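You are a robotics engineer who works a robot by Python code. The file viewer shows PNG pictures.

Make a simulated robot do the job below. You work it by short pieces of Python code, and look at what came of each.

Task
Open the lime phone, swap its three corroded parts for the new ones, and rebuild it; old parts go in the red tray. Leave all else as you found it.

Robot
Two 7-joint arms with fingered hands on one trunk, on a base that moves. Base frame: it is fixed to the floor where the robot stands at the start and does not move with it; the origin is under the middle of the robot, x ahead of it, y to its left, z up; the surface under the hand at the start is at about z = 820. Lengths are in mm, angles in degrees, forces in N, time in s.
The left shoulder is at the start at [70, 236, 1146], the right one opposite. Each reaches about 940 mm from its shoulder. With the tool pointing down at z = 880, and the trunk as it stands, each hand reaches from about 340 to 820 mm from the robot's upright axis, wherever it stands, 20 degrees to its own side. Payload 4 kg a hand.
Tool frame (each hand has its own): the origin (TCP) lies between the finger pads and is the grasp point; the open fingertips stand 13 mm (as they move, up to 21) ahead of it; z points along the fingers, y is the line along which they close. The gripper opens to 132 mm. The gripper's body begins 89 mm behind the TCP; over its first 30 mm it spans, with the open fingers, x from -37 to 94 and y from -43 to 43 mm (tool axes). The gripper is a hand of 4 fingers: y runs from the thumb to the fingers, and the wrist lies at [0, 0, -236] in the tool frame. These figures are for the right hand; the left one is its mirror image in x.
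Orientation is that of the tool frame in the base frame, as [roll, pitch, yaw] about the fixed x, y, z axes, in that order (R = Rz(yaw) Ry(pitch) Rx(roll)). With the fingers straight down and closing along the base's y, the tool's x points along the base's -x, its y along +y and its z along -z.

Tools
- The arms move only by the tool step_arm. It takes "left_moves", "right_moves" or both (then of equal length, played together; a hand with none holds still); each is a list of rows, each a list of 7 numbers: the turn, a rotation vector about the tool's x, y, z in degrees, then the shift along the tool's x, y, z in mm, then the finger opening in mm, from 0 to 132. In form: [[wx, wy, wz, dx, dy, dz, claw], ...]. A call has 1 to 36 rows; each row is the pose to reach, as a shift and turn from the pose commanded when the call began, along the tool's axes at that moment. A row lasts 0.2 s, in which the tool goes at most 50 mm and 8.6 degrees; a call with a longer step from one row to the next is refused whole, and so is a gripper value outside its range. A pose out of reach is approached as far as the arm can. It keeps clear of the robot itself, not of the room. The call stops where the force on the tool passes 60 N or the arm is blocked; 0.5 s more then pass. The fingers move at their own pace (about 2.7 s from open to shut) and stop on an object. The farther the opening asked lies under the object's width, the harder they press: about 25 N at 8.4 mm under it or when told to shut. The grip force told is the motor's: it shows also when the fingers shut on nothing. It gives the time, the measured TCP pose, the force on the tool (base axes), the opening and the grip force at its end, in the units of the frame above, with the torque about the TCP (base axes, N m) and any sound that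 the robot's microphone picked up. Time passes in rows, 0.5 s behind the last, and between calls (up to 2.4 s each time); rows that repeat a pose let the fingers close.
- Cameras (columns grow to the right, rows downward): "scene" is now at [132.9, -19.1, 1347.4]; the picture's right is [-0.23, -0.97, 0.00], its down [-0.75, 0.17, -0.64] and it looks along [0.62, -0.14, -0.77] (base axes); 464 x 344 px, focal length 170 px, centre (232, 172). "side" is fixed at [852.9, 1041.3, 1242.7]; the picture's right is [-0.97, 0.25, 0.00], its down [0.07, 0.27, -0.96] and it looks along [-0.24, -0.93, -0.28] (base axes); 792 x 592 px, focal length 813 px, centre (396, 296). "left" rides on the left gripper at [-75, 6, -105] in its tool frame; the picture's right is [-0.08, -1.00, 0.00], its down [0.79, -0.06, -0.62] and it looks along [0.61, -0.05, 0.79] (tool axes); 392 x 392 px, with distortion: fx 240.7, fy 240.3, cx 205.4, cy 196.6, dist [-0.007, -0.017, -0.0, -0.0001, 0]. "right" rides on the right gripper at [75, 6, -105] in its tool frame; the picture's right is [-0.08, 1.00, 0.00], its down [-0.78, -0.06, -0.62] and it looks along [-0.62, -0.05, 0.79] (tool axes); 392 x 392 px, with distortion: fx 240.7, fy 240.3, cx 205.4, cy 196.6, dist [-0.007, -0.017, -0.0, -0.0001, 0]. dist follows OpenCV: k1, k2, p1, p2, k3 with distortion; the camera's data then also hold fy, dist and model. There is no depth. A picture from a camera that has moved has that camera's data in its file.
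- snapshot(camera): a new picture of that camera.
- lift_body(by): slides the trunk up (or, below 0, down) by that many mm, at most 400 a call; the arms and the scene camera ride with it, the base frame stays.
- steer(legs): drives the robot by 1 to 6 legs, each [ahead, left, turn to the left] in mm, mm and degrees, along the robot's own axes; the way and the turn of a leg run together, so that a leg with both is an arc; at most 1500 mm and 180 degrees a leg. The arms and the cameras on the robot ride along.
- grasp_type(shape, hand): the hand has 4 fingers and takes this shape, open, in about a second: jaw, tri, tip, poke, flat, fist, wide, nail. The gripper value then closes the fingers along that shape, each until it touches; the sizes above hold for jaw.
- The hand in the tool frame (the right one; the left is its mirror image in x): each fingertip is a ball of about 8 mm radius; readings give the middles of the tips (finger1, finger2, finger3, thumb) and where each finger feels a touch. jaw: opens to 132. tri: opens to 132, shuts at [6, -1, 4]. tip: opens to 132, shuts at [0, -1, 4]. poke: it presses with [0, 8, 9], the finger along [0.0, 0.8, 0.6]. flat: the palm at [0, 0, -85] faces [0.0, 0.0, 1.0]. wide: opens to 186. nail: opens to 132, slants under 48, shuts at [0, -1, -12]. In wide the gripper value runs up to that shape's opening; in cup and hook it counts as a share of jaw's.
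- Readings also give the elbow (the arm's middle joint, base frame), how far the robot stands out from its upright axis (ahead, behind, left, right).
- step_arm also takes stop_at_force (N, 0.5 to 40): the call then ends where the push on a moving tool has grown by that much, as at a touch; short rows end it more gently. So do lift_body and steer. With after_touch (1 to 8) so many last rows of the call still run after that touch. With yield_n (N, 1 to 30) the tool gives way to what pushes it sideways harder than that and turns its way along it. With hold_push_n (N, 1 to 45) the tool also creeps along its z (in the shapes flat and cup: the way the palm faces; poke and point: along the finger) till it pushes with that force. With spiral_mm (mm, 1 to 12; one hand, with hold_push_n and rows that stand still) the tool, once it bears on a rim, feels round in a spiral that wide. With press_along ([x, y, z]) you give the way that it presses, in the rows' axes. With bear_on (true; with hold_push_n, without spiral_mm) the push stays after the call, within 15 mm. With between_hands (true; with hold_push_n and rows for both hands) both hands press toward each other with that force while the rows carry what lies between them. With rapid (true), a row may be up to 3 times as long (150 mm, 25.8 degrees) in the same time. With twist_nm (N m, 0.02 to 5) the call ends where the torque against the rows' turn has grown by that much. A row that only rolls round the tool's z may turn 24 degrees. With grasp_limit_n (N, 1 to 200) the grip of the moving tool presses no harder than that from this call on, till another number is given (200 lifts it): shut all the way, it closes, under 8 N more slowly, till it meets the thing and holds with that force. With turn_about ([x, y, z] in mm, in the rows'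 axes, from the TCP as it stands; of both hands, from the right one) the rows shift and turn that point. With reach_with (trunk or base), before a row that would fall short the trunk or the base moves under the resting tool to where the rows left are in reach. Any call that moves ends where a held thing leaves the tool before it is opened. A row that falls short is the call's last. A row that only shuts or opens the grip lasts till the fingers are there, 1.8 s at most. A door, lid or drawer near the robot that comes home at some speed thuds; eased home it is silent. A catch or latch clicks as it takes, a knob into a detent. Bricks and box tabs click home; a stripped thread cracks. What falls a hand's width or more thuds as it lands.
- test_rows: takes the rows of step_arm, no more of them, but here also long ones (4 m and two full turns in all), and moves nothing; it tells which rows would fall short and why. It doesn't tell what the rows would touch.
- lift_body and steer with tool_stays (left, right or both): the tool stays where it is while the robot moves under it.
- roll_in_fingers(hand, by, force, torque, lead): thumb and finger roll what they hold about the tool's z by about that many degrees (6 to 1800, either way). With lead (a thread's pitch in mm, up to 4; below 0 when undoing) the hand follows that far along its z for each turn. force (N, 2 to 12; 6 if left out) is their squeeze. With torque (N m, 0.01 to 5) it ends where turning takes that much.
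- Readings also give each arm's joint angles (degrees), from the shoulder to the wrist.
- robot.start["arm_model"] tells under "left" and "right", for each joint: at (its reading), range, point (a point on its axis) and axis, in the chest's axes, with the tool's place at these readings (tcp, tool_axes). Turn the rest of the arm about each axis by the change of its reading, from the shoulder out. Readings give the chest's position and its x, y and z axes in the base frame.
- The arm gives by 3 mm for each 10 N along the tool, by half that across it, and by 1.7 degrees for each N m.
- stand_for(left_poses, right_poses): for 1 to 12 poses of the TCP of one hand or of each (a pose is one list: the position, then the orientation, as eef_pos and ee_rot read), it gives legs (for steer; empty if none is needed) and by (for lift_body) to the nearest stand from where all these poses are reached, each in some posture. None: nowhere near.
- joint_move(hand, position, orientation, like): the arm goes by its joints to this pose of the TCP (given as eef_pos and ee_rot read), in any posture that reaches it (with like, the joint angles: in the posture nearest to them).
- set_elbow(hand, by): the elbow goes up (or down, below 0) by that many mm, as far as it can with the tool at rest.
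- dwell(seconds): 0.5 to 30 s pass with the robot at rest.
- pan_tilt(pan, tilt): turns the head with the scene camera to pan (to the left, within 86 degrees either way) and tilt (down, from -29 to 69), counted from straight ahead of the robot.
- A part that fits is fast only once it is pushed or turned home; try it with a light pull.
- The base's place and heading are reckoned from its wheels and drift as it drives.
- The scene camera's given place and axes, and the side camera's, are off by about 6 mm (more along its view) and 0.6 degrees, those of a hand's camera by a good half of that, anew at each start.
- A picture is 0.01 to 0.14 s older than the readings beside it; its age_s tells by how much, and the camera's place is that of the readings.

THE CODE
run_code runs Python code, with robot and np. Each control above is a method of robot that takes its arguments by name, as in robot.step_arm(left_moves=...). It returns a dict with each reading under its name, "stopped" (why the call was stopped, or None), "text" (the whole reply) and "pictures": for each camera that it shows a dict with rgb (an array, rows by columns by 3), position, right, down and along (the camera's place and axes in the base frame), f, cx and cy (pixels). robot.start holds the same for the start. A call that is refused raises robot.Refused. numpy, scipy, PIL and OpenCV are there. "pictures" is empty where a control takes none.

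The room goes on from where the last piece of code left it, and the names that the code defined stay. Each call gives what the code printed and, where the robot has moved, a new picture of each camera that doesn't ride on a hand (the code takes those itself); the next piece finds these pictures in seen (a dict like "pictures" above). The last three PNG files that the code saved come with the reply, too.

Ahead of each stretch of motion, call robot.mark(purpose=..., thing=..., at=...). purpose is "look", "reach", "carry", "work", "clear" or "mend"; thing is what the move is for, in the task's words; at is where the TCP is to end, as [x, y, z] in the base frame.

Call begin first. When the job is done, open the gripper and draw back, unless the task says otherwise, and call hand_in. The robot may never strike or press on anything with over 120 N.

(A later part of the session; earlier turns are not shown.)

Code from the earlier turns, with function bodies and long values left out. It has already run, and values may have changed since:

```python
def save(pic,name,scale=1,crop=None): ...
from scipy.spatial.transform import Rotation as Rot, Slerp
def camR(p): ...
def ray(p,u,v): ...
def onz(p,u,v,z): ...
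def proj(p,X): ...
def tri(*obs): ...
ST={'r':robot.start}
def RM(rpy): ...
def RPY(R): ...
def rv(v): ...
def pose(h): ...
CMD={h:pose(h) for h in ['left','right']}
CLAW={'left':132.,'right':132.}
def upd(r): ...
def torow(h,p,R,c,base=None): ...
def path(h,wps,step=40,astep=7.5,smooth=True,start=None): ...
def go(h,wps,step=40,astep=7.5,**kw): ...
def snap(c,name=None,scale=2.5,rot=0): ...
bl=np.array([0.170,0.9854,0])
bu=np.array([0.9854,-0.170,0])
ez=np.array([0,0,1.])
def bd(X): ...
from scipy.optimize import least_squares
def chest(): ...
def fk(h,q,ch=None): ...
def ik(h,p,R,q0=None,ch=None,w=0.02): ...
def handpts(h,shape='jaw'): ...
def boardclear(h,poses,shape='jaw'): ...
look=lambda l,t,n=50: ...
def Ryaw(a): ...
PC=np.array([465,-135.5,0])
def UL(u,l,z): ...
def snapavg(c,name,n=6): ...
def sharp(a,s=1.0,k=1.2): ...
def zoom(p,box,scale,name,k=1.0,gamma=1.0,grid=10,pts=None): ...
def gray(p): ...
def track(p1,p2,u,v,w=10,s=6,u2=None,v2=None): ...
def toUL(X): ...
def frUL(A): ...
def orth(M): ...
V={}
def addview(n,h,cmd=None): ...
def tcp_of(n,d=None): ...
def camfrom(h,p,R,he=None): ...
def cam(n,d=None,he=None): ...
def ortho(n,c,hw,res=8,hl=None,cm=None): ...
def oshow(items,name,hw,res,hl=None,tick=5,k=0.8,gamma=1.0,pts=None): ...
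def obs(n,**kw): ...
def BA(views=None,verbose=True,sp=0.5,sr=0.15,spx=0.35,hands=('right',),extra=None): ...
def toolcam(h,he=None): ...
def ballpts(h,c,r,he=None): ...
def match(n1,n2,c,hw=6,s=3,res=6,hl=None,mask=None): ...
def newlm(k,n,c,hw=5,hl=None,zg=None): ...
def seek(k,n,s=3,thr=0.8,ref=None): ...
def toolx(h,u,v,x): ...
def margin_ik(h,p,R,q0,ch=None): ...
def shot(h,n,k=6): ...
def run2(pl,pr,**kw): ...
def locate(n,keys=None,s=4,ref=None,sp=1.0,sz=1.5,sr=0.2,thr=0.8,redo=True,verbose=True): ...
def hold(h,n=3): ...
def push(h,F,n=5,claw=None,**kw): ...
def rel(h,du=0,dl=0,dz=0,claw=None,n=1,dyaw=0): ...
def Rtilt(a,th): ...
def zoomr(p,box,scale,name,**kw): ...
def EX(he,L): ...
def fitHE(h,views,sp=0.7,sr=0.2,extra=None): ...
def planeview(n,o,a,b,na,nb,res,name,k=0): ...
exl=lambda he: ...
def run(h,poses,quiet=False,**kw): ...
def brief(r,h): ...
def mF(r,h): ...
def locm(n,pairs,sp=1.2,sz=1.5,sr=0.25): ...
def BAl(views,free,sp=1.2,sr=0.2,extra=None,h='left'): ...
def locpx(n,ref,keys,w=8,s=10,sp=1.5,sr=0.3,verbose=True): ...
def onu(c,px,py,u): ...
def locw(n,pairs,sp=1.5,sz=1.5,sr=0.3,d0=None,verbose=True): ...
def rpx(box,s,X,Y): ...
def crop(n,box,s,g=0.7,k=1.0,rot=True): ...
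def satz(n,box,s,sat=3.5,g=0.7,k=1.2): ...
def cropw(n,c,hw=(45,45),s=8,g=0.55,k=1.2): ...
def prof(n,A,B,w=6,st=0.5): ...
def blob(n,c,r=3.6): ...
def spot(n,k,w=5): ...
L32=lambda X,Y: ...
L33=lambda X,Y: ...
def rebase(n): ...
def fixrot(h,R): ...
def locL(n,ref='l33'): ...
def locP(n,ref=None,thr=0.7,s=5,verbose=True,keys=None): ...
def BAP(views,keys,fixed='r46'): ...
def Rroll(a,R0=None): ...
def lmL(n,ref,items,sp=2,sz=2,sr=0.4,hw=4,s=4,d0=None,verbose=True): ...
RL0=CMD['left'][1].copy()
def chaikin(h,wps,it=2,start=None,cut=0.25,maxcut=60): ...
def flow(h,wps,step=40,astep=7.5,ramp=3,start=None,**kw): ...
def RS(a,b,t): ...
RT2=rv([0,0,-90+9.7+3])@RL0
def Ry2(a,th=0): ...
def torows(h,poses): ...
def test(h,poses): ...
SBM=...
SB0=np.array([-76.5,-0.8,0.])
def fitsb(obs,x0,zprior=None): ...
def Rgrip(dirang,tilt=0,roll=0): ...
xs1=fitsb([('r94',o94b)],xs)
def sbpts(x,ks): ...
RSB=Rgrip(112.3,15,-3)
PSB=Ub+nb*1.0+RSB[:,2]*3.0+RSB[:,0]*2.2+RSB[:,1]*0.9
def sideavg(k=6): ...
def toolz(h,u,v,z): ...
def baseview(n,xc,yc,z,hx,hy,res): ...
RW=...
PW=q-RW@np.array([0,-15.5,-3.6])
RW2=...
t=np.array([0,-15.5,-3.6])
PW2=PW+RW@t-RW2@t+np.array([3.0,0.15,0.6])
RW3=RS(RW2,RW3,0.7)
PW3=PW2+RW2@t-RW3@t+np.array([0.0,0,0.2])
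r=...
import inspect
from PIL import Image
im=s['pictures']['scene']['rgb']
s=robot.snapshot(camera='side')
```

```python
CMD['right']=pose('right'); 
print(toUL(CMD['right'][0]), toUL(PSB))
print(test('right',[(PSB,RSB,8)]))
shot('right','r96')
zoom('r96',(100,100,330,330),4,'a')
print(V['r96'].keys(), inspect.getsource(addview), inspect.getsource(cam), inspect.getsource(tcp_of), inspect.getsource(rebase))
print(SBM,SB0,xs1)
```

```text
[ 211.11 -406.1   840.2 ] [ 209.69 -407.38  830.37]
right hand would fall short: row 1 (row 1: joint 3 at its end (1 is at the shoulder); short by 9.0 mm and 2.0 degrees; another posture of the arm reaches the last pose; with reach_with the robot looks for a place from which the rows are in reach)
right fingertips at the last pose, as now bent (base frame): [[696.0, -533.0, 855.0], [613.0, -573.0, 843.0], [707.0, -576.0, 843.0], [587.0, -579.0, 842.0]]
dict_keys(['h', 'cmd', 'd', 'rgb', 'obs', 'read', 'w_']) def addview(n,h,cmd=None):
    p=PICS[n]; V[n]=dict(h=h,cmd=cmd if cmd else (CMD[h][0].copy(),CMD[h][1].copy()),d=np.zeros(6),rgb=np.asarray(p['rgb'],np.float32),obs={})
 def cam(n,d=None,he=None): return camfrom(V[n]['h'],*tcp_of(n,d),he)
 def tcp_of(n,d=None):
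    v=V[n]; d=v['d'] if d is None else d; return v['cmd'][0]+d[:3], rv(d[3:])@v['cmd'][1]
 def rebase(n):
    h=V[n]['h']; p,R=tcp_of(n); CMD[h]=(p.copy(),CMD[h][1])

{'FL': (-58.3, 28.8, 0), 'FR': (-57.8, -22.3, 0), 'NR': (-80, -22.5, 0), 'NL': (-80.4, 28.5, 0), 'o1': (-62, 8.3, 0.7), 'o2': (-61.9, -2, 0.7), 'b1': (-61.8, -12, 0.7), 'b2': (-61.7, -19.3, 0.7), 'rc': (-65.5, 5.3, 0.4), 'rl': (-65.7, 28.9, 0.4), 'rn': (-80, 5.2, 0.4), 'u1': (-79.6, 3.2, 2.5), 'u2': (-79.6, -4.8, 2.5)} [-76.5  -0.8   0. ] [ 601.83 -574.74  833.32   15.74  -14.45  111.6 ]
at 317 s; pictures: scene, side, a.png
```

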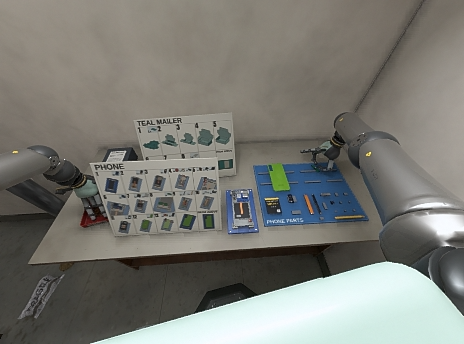

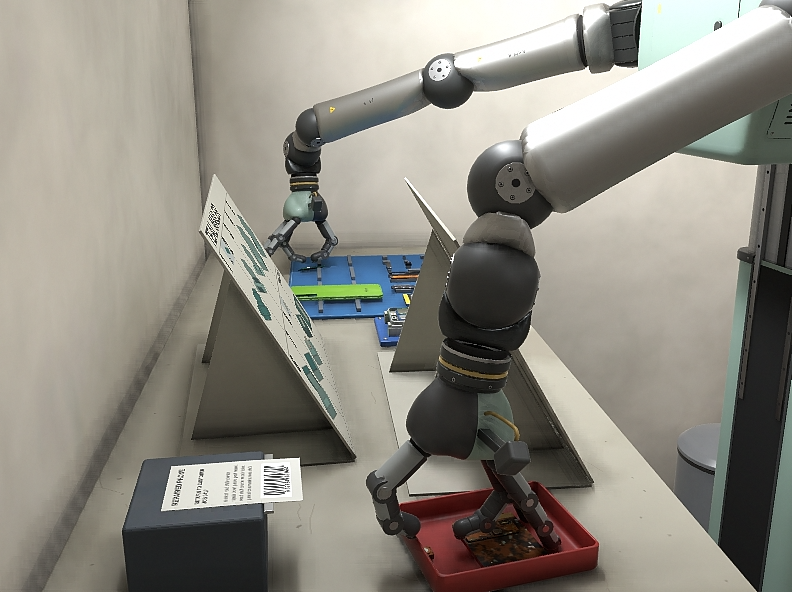

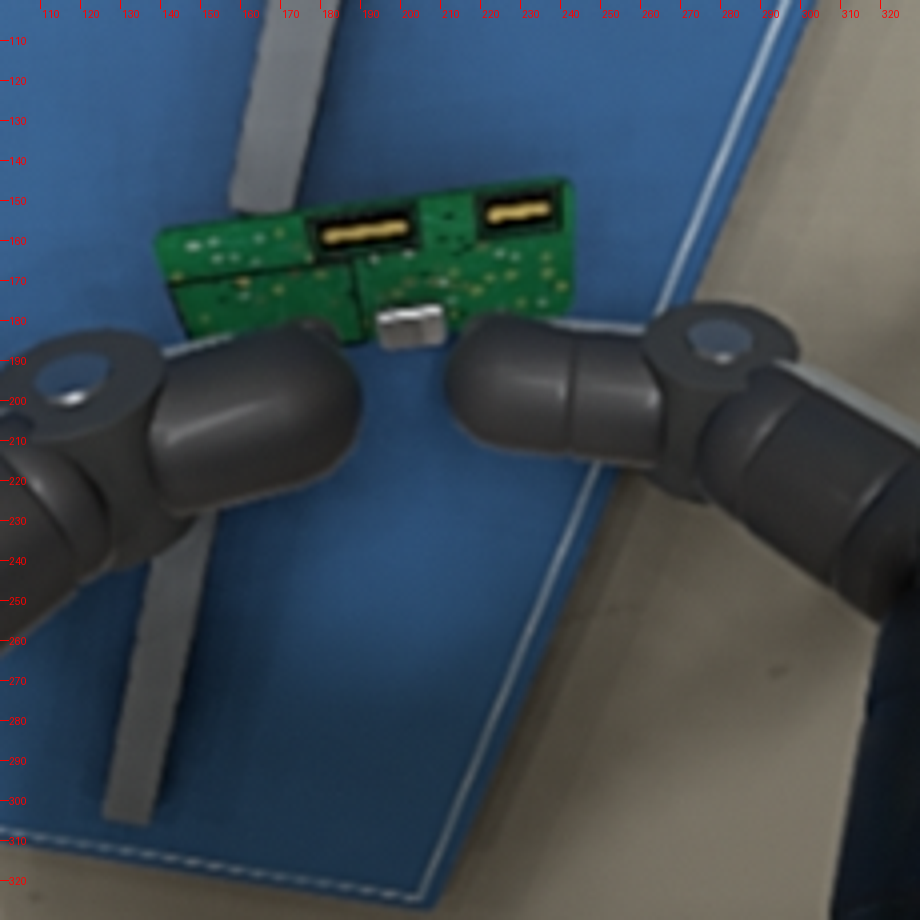

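```python
CMD['left']=(np.array([657.8,452.1,838.6]),CMD['left'][1])
p0,R0=CMD['left']
PARKL=(UL(-80,250,1035),RS(RL0,RT2,0.42))
ps=flow('left',[(p0+[0,0,70],R0,33),(UL(-20,625,1010),RT2,33),(UL(-75,500,1040),RS(RL0,RT2,.85),33),(PARKL[0],PARKL[1],33)],step=40,astep=7,ramp=4)
print(len(ps),[toUL(q[0]).round(0).tolist() for q in ps])
print(test('left',ps))
```

```text
19 [[90.0, 612.0, 847.0], [90.0, 612.0, 863.0], [88.0, 612.0, 886.0], [76.0, 613.0, 913.0], [51.0, 616.0, 944.0], [24.0, 620.0, 970.0], [-6.0, 613.0, 995.0], [-32.0, 590.0, 1015.0], [-49.0, 559.0, 1026.0], [-61.0, 522.0, 1032.0], [-69.0, 485.0, 1036.0], [-74.0, 445.0, 1037.0], [-76.0, 405.0, 1038.0], [-78.0, 368.0, 1037.0], [-78.0, 328.0, 1037.0], [-79.0, 298.0, 1036.0], [-80.0, 274.0, 1035.0], [-80.0, 258.0, 1035.0], [-80.0, 250.0, 1035.0]]
every row is in reach
left fingertips at the last pose, as now bent (base frame): [[342.0, 63.0, 1048.0], [412.0, 107.0, 1045.0], [376.0, 33.0, 1048.0], [445.0, 144.0, 1046.0]]
at 317 s; pictures: scene, side
```

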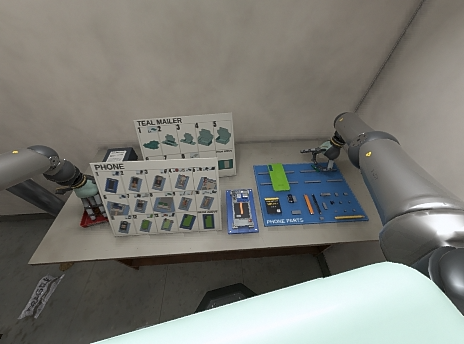

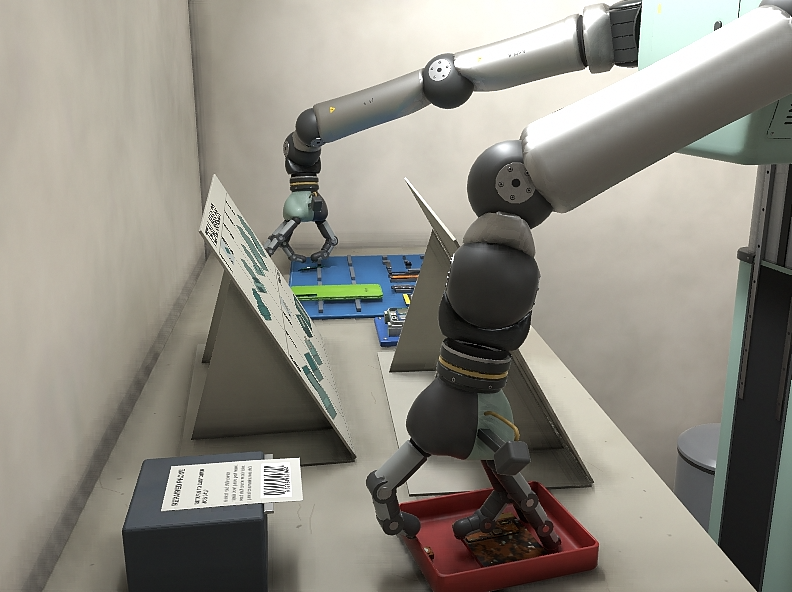

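```python
robot.mark(purpose='clear',thing='red tray',at=[float(x) for x in PARKL[0]])
r=run('left',ps)
print(r['right_eef_pos'],r['right_ee_rot'],r['left_elbow'],r['left_joint angles'])
```

```text
left t 322.1 stop None UL [ -81.1  250.6 1031.6] cmd [ -80.  250. 1035.] rot [178.3, -0.1, -42.2] F [0.0, 1.3, -0.8] w 32.6 g 0.0
[601.8, -573.1, 841.8] [176.9, -12.6, 101.5] [351.7, 402.8, 1417.3] [115.7, 33.2, -110.5, 123.8, -71.7, 15.3, 47.1]
at 322 s; pictures: scene, side
```

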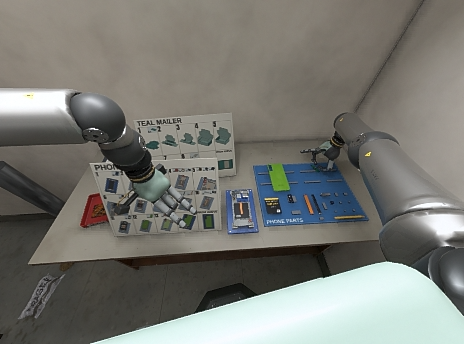

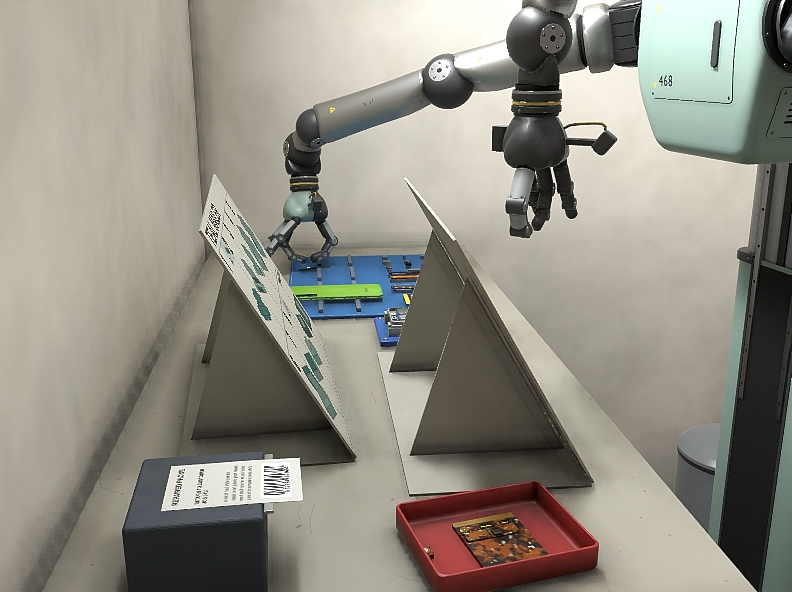

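```python
robot.mark(purpose='reach',thing='new sub board',at=[float(x) for x in PSB])
r=upd(robot.lift_body(by=-70,tool_stays='right'))
print(r['text'])
```

```text
t: 323.9
left_eef_pos: [427.6, 126.2, 963.1]
left_ee_rot: [178.3, -0.1, -42.2]
left_contact_force: [0.3, 0.4, 0.8]
left_moment: [-0.01, 0.0, -0.04]
left_width: 32.6
left_gripper_force: 0.0
left_shape: nail
left_fingertips: [[-23.3, 101.3, -11.1], [0.1, 23.9, -11.8], [22.9, 101.2, -11.1], [0.7, -25.9, -14.0]]
left_joint angles: [116.9, 33.0, -111.4, 124.0, -70.9, 15.9, 47.3]
left_elbow: [350.4, 399.1, 1350.2]
right_eef_pos: [603.0, -572.6, 841.5]
right_ee_rot: [176.9, -12.6, 101.5]
right_contact_force: [0.7, -0.1, 0.0]
right_moment: [0.01, 0.01, 0.03]
right_width: 8.9
right_gripper_force: 0.1
right_shape: nail
right_fingertips: [[22.6, 101.6, -11.5], [0.3, 12.0, -11.4], [-22.2, 102.8, -12.0], [0.7, -14.3, -12.2]]
right_joint angles: [89.0, 37.7, -144.8, 22.0, -59.4, 62.2, 78.4]
right_elbow: [357.6, -432.8, 1191.6]
trunk travel left (down, up): [-702.0, 238.0]
robot x, y, heading: [-0.9, -0.1, -0.1]
stands out: [720.0, 288.0, 474.0, 672.0]
chest position: [4.8, -1.9, 1222.5]
chest axes: [[1.0, 0.0, -0.0038], [0.0, 1.0, 0.0011], [0.0038, -0.0011, 1.0]]
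head pan, tilt: [-13.0, 50.2]
at 324 s; pictures: scene, side
```

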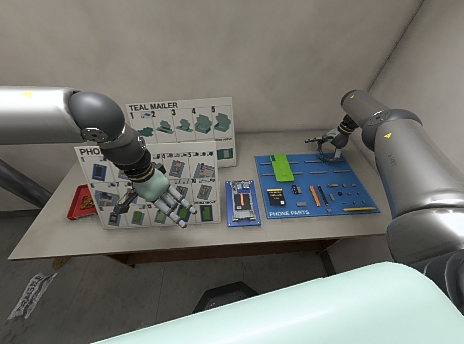

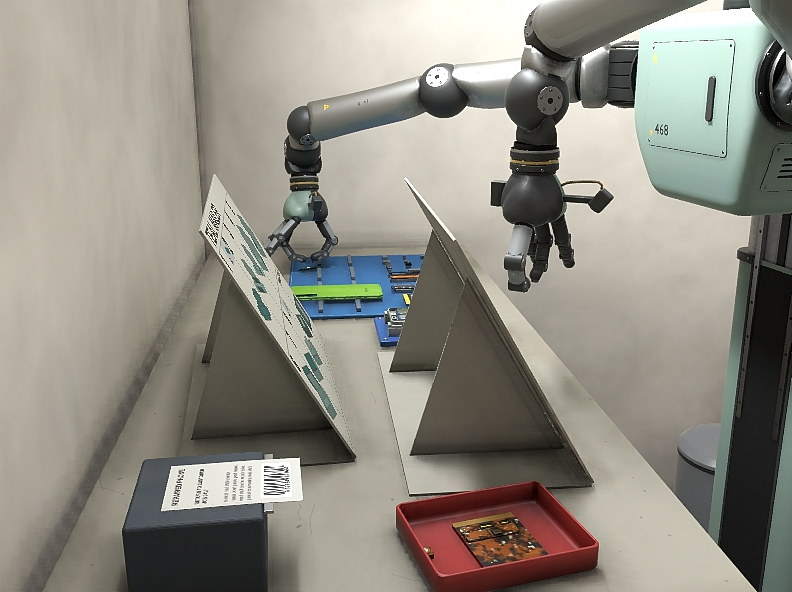

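```python
CMD['right']=pose('right'); CMD['left']=(CMD['left'][0]+[0,0,-70],CMD['left'][1])
def cmdprobe(h):
    """estimate commanded TCP from test_rows' predicted fingertips (dithered)"""
    import re,ast
    ft=np.array(ST['r'][h+'_fingertips']); R=CMD[h][1]; acc=[]
    rng=np.random.default_rng(0)
    for i in range(12):
        d=rng.uniform(-1,1,3)+[0,0,-2]
        t=robot.test_rows(**{h+'_moves':[[0,0,0]+[float(x) for x in d]+[float(CLAW[h])]]})['text']
        m=re.search(r'\(base frame\): (\[\[.*\]\])',t); P=np.array(ast.literal_eval(m.group(1)))
        acc.append(P-(R@d))
    P=np.mean(acc,0)
    A=ft-ft.mean(0); Bq=P-P.mean(0)
    Rr=Rot.align_vectors(Bq,A)[0].as_matrix()
    return P.mean(0)-Rr@ft.mean(0), Rr, (P-(R@ft.T).T)
p,Rr,al=cmdprobe('right'); print(p,al,np.degrees(Rot.from_matrix(Rr@CMD['right'][1].T).as_rotvec()), CMD['right'][0])
print(test('right',[(PSB,RSB,8)]))
shot('right','r97')
B=np.stack([bu,bl,ez],1)
def sbpts(x,ks=None):
    ks=ks or list(SBM); return x[:3]+(rv(x[3:])@B@(np.array([SBM[k] for k in ks])-SB0).T).T
pp=proj(cam('r97'),sbpts(xs1)); print(dict(zip(SBM,pp.round(1).tolist())))
zoom('r97',(130,130,260,200),8,'a',pts=pp)
```

```text
[ 603.59 -571.95  840.84] [[ 603.21 -570.99  842.2 ]
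 [ 603.34 -571.89  840.72]
 [ 603.49 -572.18  841.67]
 [ 603.64 -572.24  840.83]] [ 0.44 -0.53  0.28] [ 603.  -572.6  841.5]
right hand would fall short: row 1 (row 1: joint 3 at its end (1 is at the shoulder); short by 8.0 mm and 2.0 degrees; another posture of the arm reaches the last pose; with reach_with the robot looks for a place from which the rows are in reach)
right fingertips at the last pose, as now bent (base frame): [[697.0, -532.0, 853.0], [614.0, -572.0, 841.0], [708.0, -575.0, 841.0], [589.0, -578.0, 841.0]]
{'FL': [133.8, 159.8], 'FR': [238.8, 145.8], 'NR': [239.4, 181.2], 'NL': [146.6, 193.0], 'o1': [177.0, 161.7], 'o2': [197.8, 158.9], 'b1': [218.1, 156.3], 'b2': [232.9, 154.3], 'rc': [184.2, 166.3], 'rl': [137.9, 172.4], 'rn': [188.7, 187.8], 'u1': [192.4, 189.4], 'u2': [207.2, 187.6]}
at 324 s; pictures: scene, side, a.png
```

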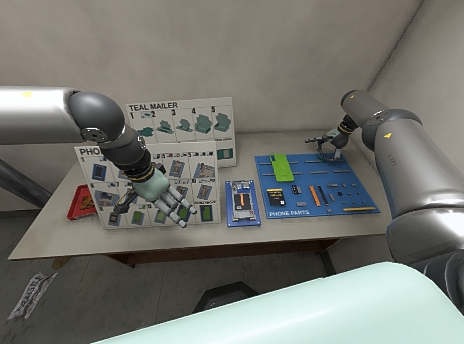

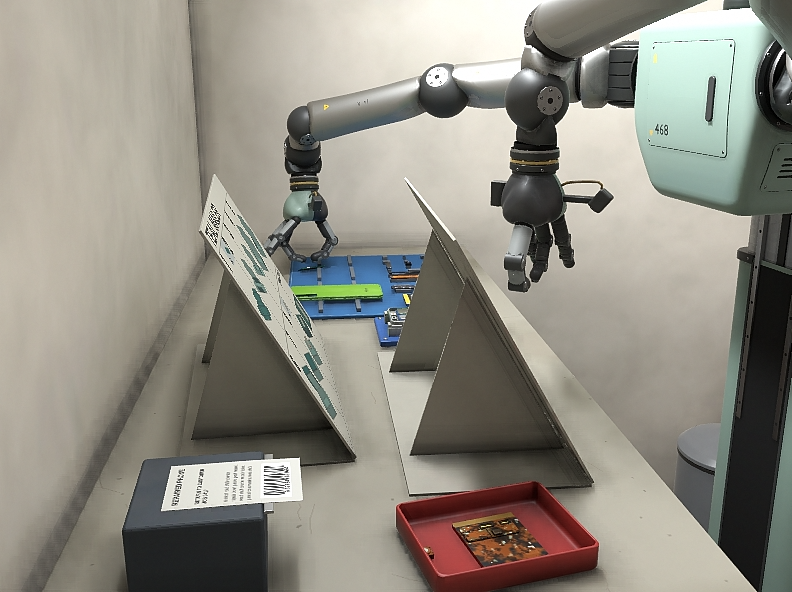

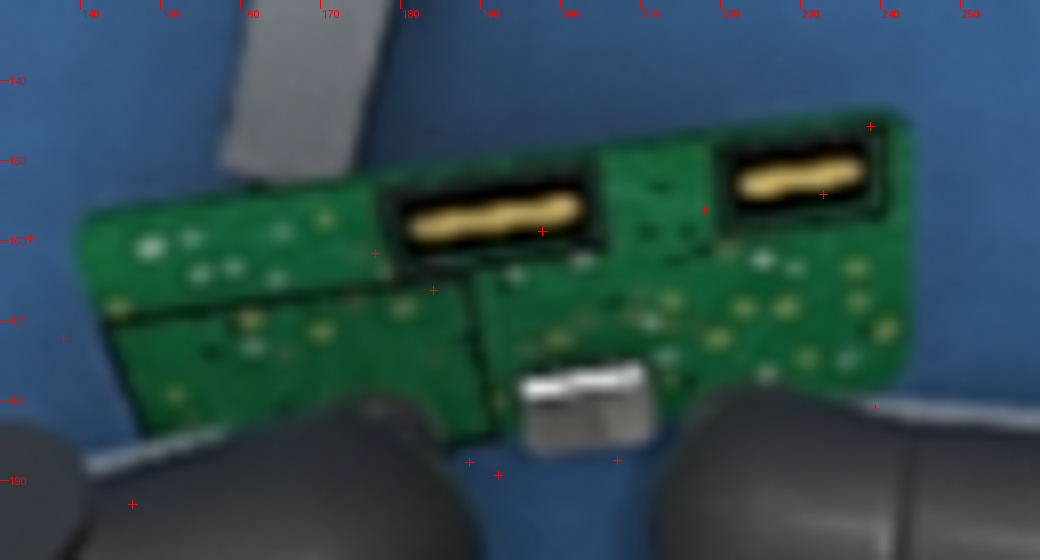

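```python
def fk(h,q,chest=None):
    m=robot.start['arm_model'][h]; T=np.eye(4); pts=[]
    for i in range(7):
        a=np.array(m['axis'][i],float); a/=np.linalg.norm(a); p=np.array(m['point'][i],float)
        pts.append((T@np.r_[p,1])[:3])
        Rq=Rot.from_rotvec(a*np.radians(q[i]-m['at'][i])).as_matrix(); Ti=np.eye(4); Ti[:3,:3]=Rq; Ti[:3,3]=p-Rq@p; T=T@Ti
    p=(T@np.r_[m['tcp'],1])[:3]; R=T[:3,:3]@np.array(m['tool_axes']).T
    c=np.array(ST['r']['chest position']) if chest is None else chest; A=np.array(ST['r']['chest axes']).T
    return c+A@p, A@R, [c+A@x for x in pts]
q0=np.array(ST['r']['right_joint angles']); p,R,pts=fk('right',q0); print(p,pose('right')[0],np.degrees(Rot.from_matrix(R@pose('right')[1].T).as_rotvec()),np.round(pts))
off=pose('right')[0]-p
rng_=np.array(robot.start['arm_model']['right']['range'])
def ik(h,P,R,q0,fix=None,chest=None,off=0):
    rg=np.array(robot.start['arm_model'][h]['range'])
    def f(q):
        p,Rr,_=fk(h,q,chest); e=np.r_[p+off-P,np.degrees(Rot.from_matrix(Rr@R.T).as_rotvec())*3,(q-q0)*0.002]
        if fix: e=np.r_[e,(q[fix[0]]-fix[1])*3]
        return e
    s=least_squares(f,np.clip(q0,rg[:,0]+.1,rg[:,1]-.1),bounds=(rg[:,0],rg[:,1])); return s.x,np.linalg.norm(s.fun[:6])
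for dz in (0,-60):
    q=q0.copy()
    for j3 in range(-146,-60,10):
        q,e=ik('right',PSB,RSB,q,(2,j3),np.array(ST['r']['chest position'])+[0,0,dz],off); print(dz,q.round(0),round(e,1),fk('right',q,np.array(ST['r']['chest position'])+[0,0,dz])[2][3].round(0))
```

```text
[ 600.23 -572.67  843.92] [ 603.  -572.6  841.5] [-0.04 -0.24 -0.19] [[  71. -163. 1223.]
 [  71. -237. 1223.]
 [ 154. -300. 1221.]
 [ 357. -435. 1192.]
 [ 597. -566. 1126.]
 [ 597. -625. 1074.]
 [ 598. -613. 1021.]]
0 [  87.   37. -146.   20.  -55.   66.   80.] 3.9 [ 355. -434. 1180.]
0 [  87.   39. -137.   21.  -64.   57.   72.] 9.9 [ 352. -439. 1185.]
0 [  86.   41. -127.   21.  -70.   48.   66.] 14.2 [ 349. -444. 1186.]
0 [  85.   42. -117.   20.  -75.   40.   61.] 17.4 [ 346. -447. 1185.]
0 [  84.   43. -106.   19.  -79.   31.   57.] 19.8 [ 344. -449. 1183.]
0 [ 82.  43. -96.  17. -81.  22.  53.] 21.6 [ 343. -451. 1181.]
0 [ 80.  43. -86.  15. -83.  13.  50.] 22.9 [ 342. -452. 1179.]
0 [ 79.  44. -76.  16. -84.   5.  49.] 24.2 [ 337. -457. 1176.]
0 [ 79.  40. -66.   5. -84.  -5.  40.] 25.9 [ 351. -440. 1181.]
-60 [  95.   39. -146.   24.  -67.   64.   72.] 5.9 [ 354. -441. 1163.]
-60 [  95.   40. -136.   24.  -74.   55.   66.] 10.7 [ 350. -445. 1163.]
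-60 [  93.   42. -126.   22.  -79.   46.   61.] 14.1 [ 348. -449. 1160.]
-60 [  92.   43. -116.   21.  -83.   37.   57.] 16.6 [ 346. -451. 1158.]
-60 [  91.   46. -107.   24.  -84.   28.   58.] 18.9 [ 335. -464. 1158.]
-60 [ 89.  50. -97.  30. -84.  20.  59.] 22.5 [ 319. -482. 1155.]
-60 [ 86.  53. -88.  35. -84.  13.  61.] 27.2 [ 304. -496. 1148.]
-60 [ 82.  56. -78.  39. -84.   7.  62.] 32.5 [ 289. -508. 1138.]
-60 [ 77.  58. -69.  43. -84.   2.  62.] 38.1 [ 275. -517. 1126.]
at 324 s; pictures: none, as the robot has not moved
```

```python
c0=np.array(ST['r']['chest position'])
for dz in (40,0,-40,-80):
    for tilt in (15,12,10,8):
        q,e=ik('right',PSB,Rgrip(112.3,tilt,-3),q0,(2,-145),c0+[0,0,dz],off); print(dz,tilt,q.round(0),round(e,1))
for tilt in (14,13,12,11,10,9,8):
    for roll in (-3,0):
        print(tilt,roll,test('right',[(PSB,Rgrip(112.3,tilt,roll),8)]).split('\n')[0][:130])
rng=np.random.default_rng(1); sols=[]
for i in range(40):
    q,e=ik('right',PSB,RSB,rng.uniform(rng_[:,0],rng_[:,1]),None,c0,off)
    if e<1.5: sols.append(q.round(0))
for s_ in sorted(sols,key=lambda q:q[2]): print(s_, fk('right',s_)[2][3].round(0))
```

```text
40 15 [  80.   36. -145.   17.  -47.   67.   86.] 4.7
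40 12 [  81.   36. -145.   17.  -50.   64.   84.] 0.5
40 10 [  87.   40. -145.   29.  -47.   55.   88.] 0.0
40 8 [  90.   41. -145.   35.  -46.   50.   90.] 0.0
0 15 [  87.   38. -145.   20.  -56.   65.   79.] 4.6
0 12 [  87.   37. -145.   21.  -58.   63.   78.] 0.1
0 10 [  93.   41. -145.   34.  -54.   54.   84.] 0.0
0 8 [  96.   43. -145.   39.  -53.   49.   87.] 0.0
-40 15 [  93.   39. -145.   23.  -64.   64.   74.] 5.6
-40 12 [  93.   38. -145.   23.  -65.   61.   73.] 0.8
-40 10 [  87.   33. -145.   11.  -73.   64.   65.] 0.0
-40 8 [  84.   30. -145.    4.  -77.   65.   61.] 0.0
-80 15 [  98.   39. -145.   25.  -71.   62.   69.] 7.5
-80 12 [  98.   38. -145.   25.  -72.   60.   69.] 2.5
-80 10 [  95.   35. -145.   18.  -76.   61.   64.] 0.0
-80 8 [  90.   32. -145.    9.  -82.   62.   57.] 0.0
14 -3 right hand would fall short: row 1 (row 1: joint 3 at its end (1 is at the shoulder); short by 4.0 mm and 1.0 degrees; another pos
14 0 right hand would fall short: row 1 (row 1: joint 3 at its end (1 is at the shoulder); short by 10.0 mm and 3.0 degrees; another po
13 -3 every row is in reach
13 0 right hand would fall short: row 1 (row 1: joint 3 at its end (1 is at the shoulder); short by 10.0 mm and 3.0 degrees; another po
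12 -3 every row is in reach
12 0 right hand would fall short: row 1 (row 1: joint 3 at its end (1 is at the shoulder); short by 8.0 mm and 3.0 degrees; another pos
11 -3 every row is in reach
11 0 right hand would fall short: row 1 (row 1: joint 3 at its end (1 is at the shoulder); short by 7.0 mm and 3.0 degrees; another pos
10 -3 every row is in reach
10 0 right hand would fall short: row 1 (row 1: joint 3 at its end (1 is at the shoulder); short by 6.0 mm and 2.0 degrees; another pos
9 -3 every row is in reach
9 0 every row is in reach
8 -3 every row is in reach
8 0 every row is in reach
[ 74.  31.  24.   2.  49. -86. -95.] [ 359. -426. 1170.]
[  52.   26.   27.   40.   18. -106.  -66.] [ 329. -402. 1056.]
[  52.   26.   30.   41.   10. -106.  -59.] [ 328. -403. 1056.]
[ 63.  37.  32.  14. -51. -94.  -5.] [ 321. -459. 1125.]
at 324 s; pictures: scene, side
```

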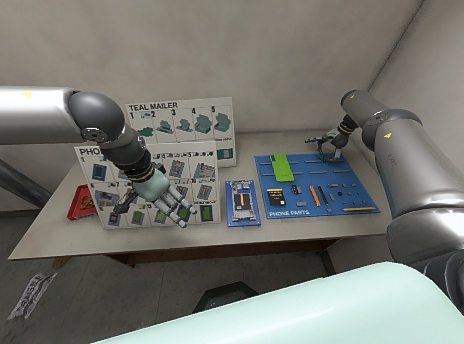

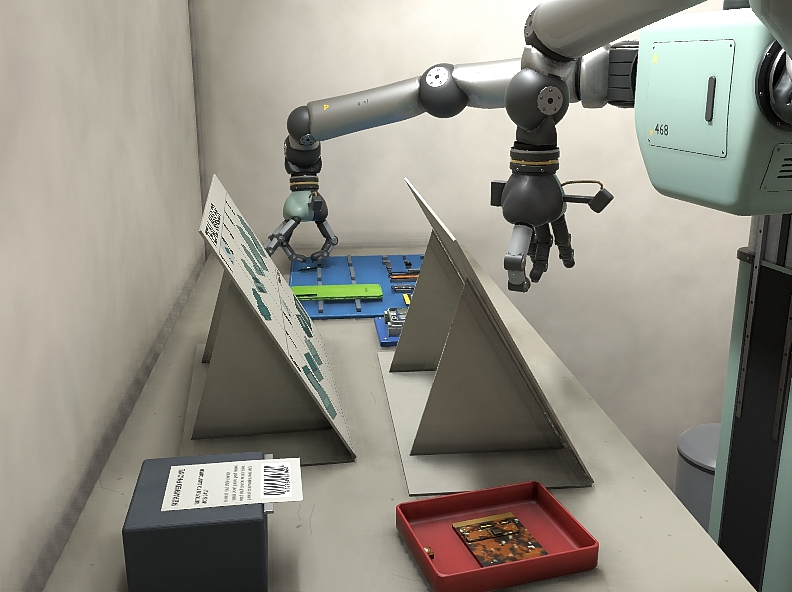

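```python
o97={k:(130+a/8,130+b/8) for k,(a,b) in dict(FL=(75,212),FR=(915,105),o1=(410,228),o2=(580,206),b1=(738,186),b2=(863,171),rc=(465,280),rl=(103,325),rn=(492,437),u1=(530,455),u2=(655,440)).items()}
def fitT(n,o,x,w=None):
    def f(d):
        return np.r_[(proj(cam(n,np.r_[d,0,0,0]),sbpts(x,list(o)))-np.array(list(o.values()))).ravel()/0.4, d/3]
    s=least_squares(f,np.zeros(3),loss='soft_l1'); print('d',s.x,'rms',np.sqrt(np.mean(s.fun[:-3]**2))*.4, 'tool',V[n]['cmd'][1].T@s.x); return s.x
d=fitT('r97',o97,xs1)
x2=fitsb([('r97',o97)],xs1.copy())
p,R=tcp_of('r97')
print('USB in tool (old fit)',R.T@(xs1[:3]-(p+d)),' single view',R.T@(x2[:3]-p))
print('grasp TCP in old frame rel. USB centre, tool axes',RSB.T@(PSB-xs1[:3]))
```

```text
d [-2.15 -1.47  0.72] rms 0.641989657119908 tool [-0.83 -2.35 -1.05]
usb [ 211.4  -407.68  832.75] rms 0.657189104240925 normal UL [ 0.11 -0.29  0.95] u-axis [-0.37  0.88  0.31]
FL [ 177.38 -403.17  838.19]
FR [ 224.32 -383.    838.7 ]
NR [ 232.7  -402.37  831.82]
NL [ 185.81 -422.41  831.33]
USB in tool (old fit) [-2.77  0.37  8.53]  single view [-2.68  0.42  8.4 ]
grasp TCP in old frame rel. USB centre, tool axes [1.12 0.82 3.4 ]
at 324 s; pictures: none, as the robot has not moved
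```

```python
p,R=tcp_of('r97'); U97=p+R@np.array([-2.72,0.4,8.47])
RG=Rgrip(112.6,11.5,-3.5); PG=U97-RG@np.array([-1.5,-0.85,-2.1]); print(toUL(PG))
ps=path('right',[(PG-RG[:,2]*2.5,RG,8)],step=5)
print(test('right',ps+[(PG,RG,8),(PG+RG[:,2]*1.5,RG,8)]))
robot.mark(purpose='reach',thing='new sub board',at=[float(x) for x in PG])
r=run('right',ps)
shot('right','r98')
pp=proj(cam('r98'),sbpts(np.r_[U97,x2[3:]]))
zoom('r98',(130,140,260,230),8,'a',pts=pp)
print(r['right_joint angles'],r['right_touch'])
```

```text
[ 211.57 -405.6   830.97]
every row is in reach
right fingertips at the last pose, as now bent (base frame): [[699.0, -529.0, 852.0], [616.0, -570.0, 841.0], [710.0, -573.0, 843.0], [591.0, -575.0, 840.0]]
right t 325.0 stop None UL [ 211.3 -405.3  832. ] cmd [ 211.6 -406.1  833.4] rot [176.3, -11.5, 102.8] F [0.3, 0.4, -0.3] w 8.9 g 0.1
Traceback (most recent call last):
  File "code219", line 11, in <module>
    print(r['right_joint angles'],r['right_touch'])
                                  ~^^^^^^^^^^^^^^^
KeyError: 'right_touch'
at 325 s; pictures: scene, side, a.png
```

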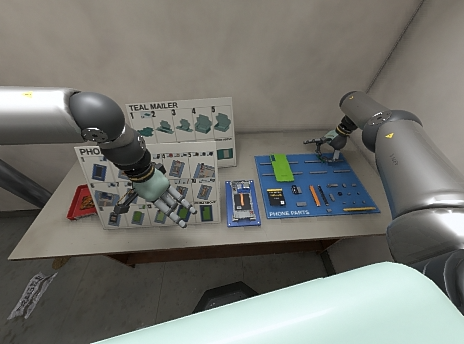

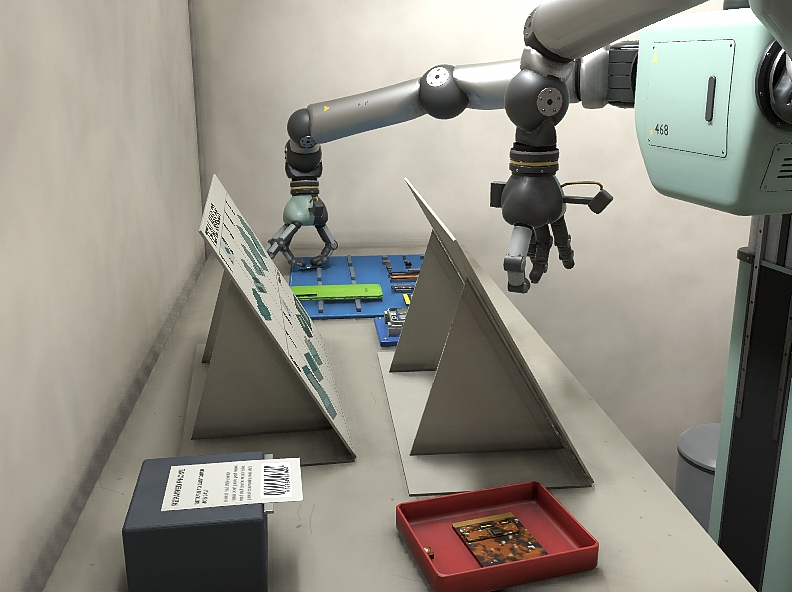

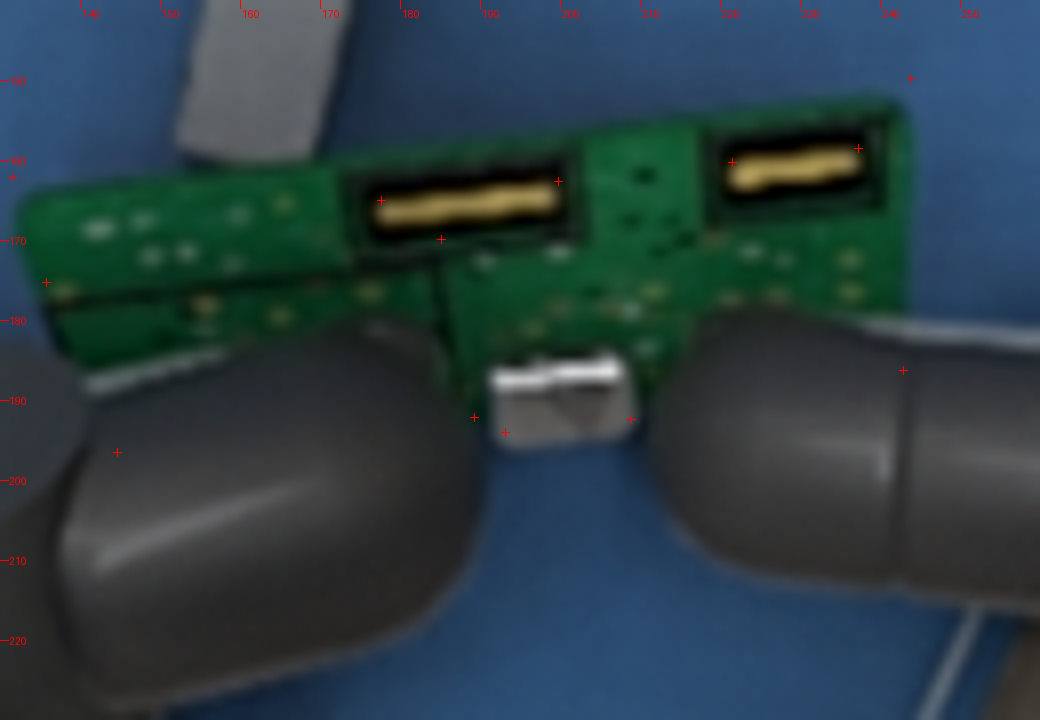

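```python
o98={k:(130+a/8,140+b/8) for k,(a,b) in dict(FL=(12,192),FR=(912,92),o1=(376,213),o2=(558,196),b1=(728,178),b2=(860,160),rc=(435,260),rl=(40,308),u1=(497,450),u2=(637,437)).items()}
xx=np.r_[U97,x2[3:]]
d7=fitT('r97',o97,xx); d8=fitT('r98',o98,xx)
p,R=tcp_of('r98'); print('USB in tool',R.T@(U97-(p+d8-d7)))
# denser check by tracking
a=V['r97']['rgb']; b=V['r98']['rgb']
import cv2
g=lambda im: cv2.cvtColor(im.astype(np.float32),cv2.COLOR_RGB2GRAY)
def planeimg(n,x,d,res=4,ur=(-72,-56),lr=(-24,30)):
    us=np.arange(ur[0],ur[1],1/res); ls=np.arange(lr[0],lr[1],1/res); UU,LL=np.meshgrid(us,ls,indexing='ij')
    X=x[:3]+(rv(x[3:])@B@(np.stack([UU.ravel(),LL.ravel(),np.zeros(UU.size)+.3],1)-SB0).T).T
    q=proj(cam(n,np.r_[d,0,0,0]),X)-0.5
    return cv2.remap(V[n]['rgb'],q[:,0].reshape(UU.shape).astype(np.float32),q[:,1].reshape(UU.shape).astype(np.float32),cv2.INTER_CUBIC)
A0=planeimg('r97',xx,np.zeros(3),ur=(-69,-56))
s=least_squares(lambda d:((lambda I:(I/I.mean()-A0/A0.mean()).ravel())(planeimg('r98',xx,d,ur=(-69,-56)))),d8-d7,diff_step=None,x_scale=1,jac='3-point',method='trf',max_nfev=30) if 0 else None
from scipy.optimize import minimize
s=minimize(lambda d:np.mean((lambda I:(I/I.mean()-A0/A0.mean())**2)(planeimg('r98',xx,d,ur=(-69,-56)))),d8-d7,method='Nelder-Mead',options=dict(initial_simplex=(d8-d7)+np.vstack([np.zeros(3),np.eye(3)*.5]),xatol=.02,fatol=1e-7))
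print(s.x,s.fun,'USB in tool',R.T@(U97-(p+s.x)))
print(ST['r']['right_joint angles'])
```

```text
d [-0.01 -0.02 -0.07] rms 0.6572082225510765 tool [-0.03 -0.02  0.07]
d [ 0.1   0.51 -1.33] rms 0.48743206077702345 tool [0.2  0.12 1.41]
USB in tool [-1.73 -0.99 -0.94]
[ 0.06  0.83 -0.32] 0.021090563386678696 USB in tool [-2.21 -1.06 -0.08]
[88.4, 38.1, -141.2, 22.7, -60.6, 58.1, 76.0]
at 325 s; pictures: none, as the robot has not moved
```

```python
p,R=CMD['right']; P1=p+R@np.array([-0.2,-0.1,1.3])
robot.mark(purpose='reach',thing='new sub board',at=[float(x) for x in P1])
r=run('right',[(P1,R,8),(P1,R,8),(P1,R,0),(P1,R,0),(P1,R,0)],grasp_limit_n=2)
print(r.get('right_touch'),r['right_fingertips'],r.get('right_mean force'))
shot('right','r99'); zoom('r99',(130,140,260,230),8,'a')
```

```text
right t 327.1 stop None UL [ 211.8 -405.4  830.4] cmd [ 211.6 -406.1  832.1] rot [176.3, -11.5, 102.8] F [-0.6, -0.4, -0.6] w 2.6 g 1.5
    left_mean force: [-0.13, 0.08, -0.18] | right_mean force: [-0.01, -0.26, 0.29] | right_touch: [-, [-0.6, 2.9, -2.7], -, [-0.7, -6.8, -3.1]]
[None, [-0.6, 2.9, -2.7], None, [-0.7, -6.8, -3.1]] [[22.4, 98.4, -7.6], [0.0, 9.2, -9.8], [-22.7, 94.7, -7.1], [0.5, -11.9, -12.2]] [-0.01, -0.26, 0.29]
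at 327 s; pictures: scene, side, a.png
```

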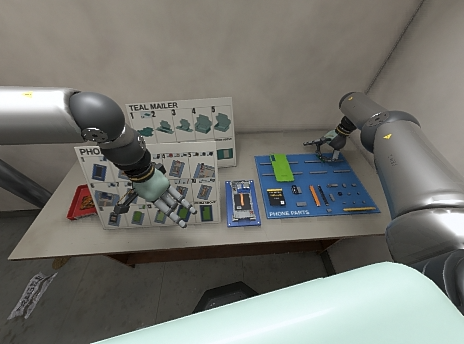

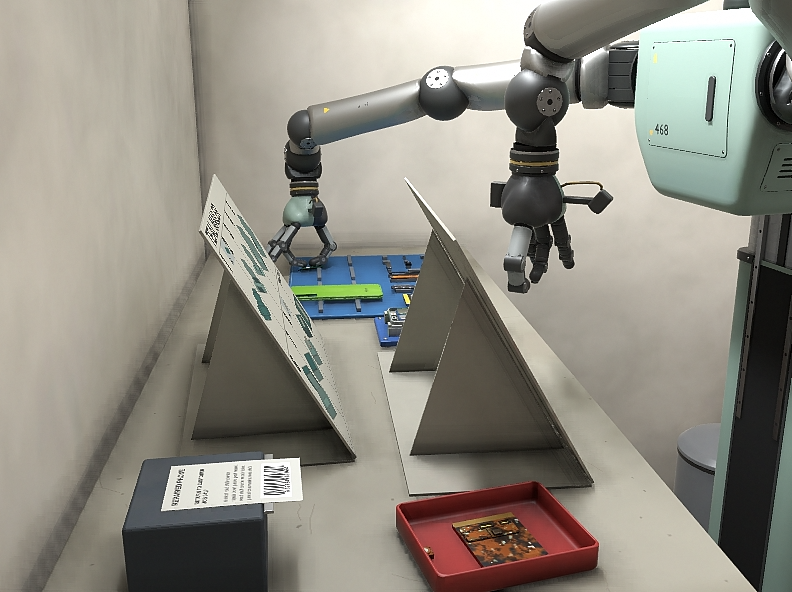

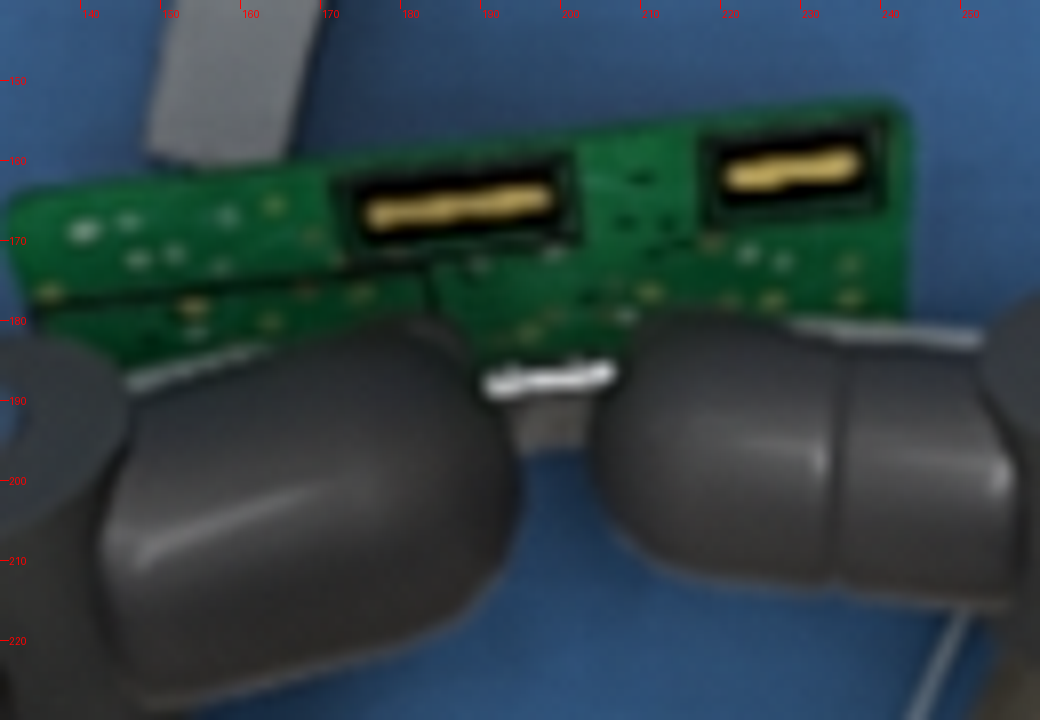

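```python
p,R=CMD['right']; P2=p+np.array([-1,1.5,22])
robot.mark(purpose='carry',thing='new sub board',at=[float(x) for x in UL(-74.2,-1.7,860)])
r=run('right',[(p+(P2-p)*t,R,0) for t in (.08,.25,.5,.8,1)],grasp_limit_n=3.5)
print(r.get('right_touch'),r['right_fingertips'])
shot('right','r100'); zoom('r100',(120,130,260,230),7,'a')
```

```text
right t 328.6 stop None UL [ 210.3 -403.2  853.2] cmd [ 210.3 -404.8  854.1] rot [176.3, -11.5, 102.8] F [-0.5, 0.8, -0.2] w 2.1 g 3.2
    right_touch: [-, [-1.1, 3.2, -3.0], -, [-0.8, -6.5, -3.1]]
[None, [-1.1, 3.2, -3.0], None, [-0.8, -6.5, -3.1]] [[23.1, 88.8, -1.9], [0.0, 9.2, -9.8], [-23.8, 88.6, -1.8], [0.5, -11.9, -12.2]]
at 329 s; pictures: scene, side, a.png
```

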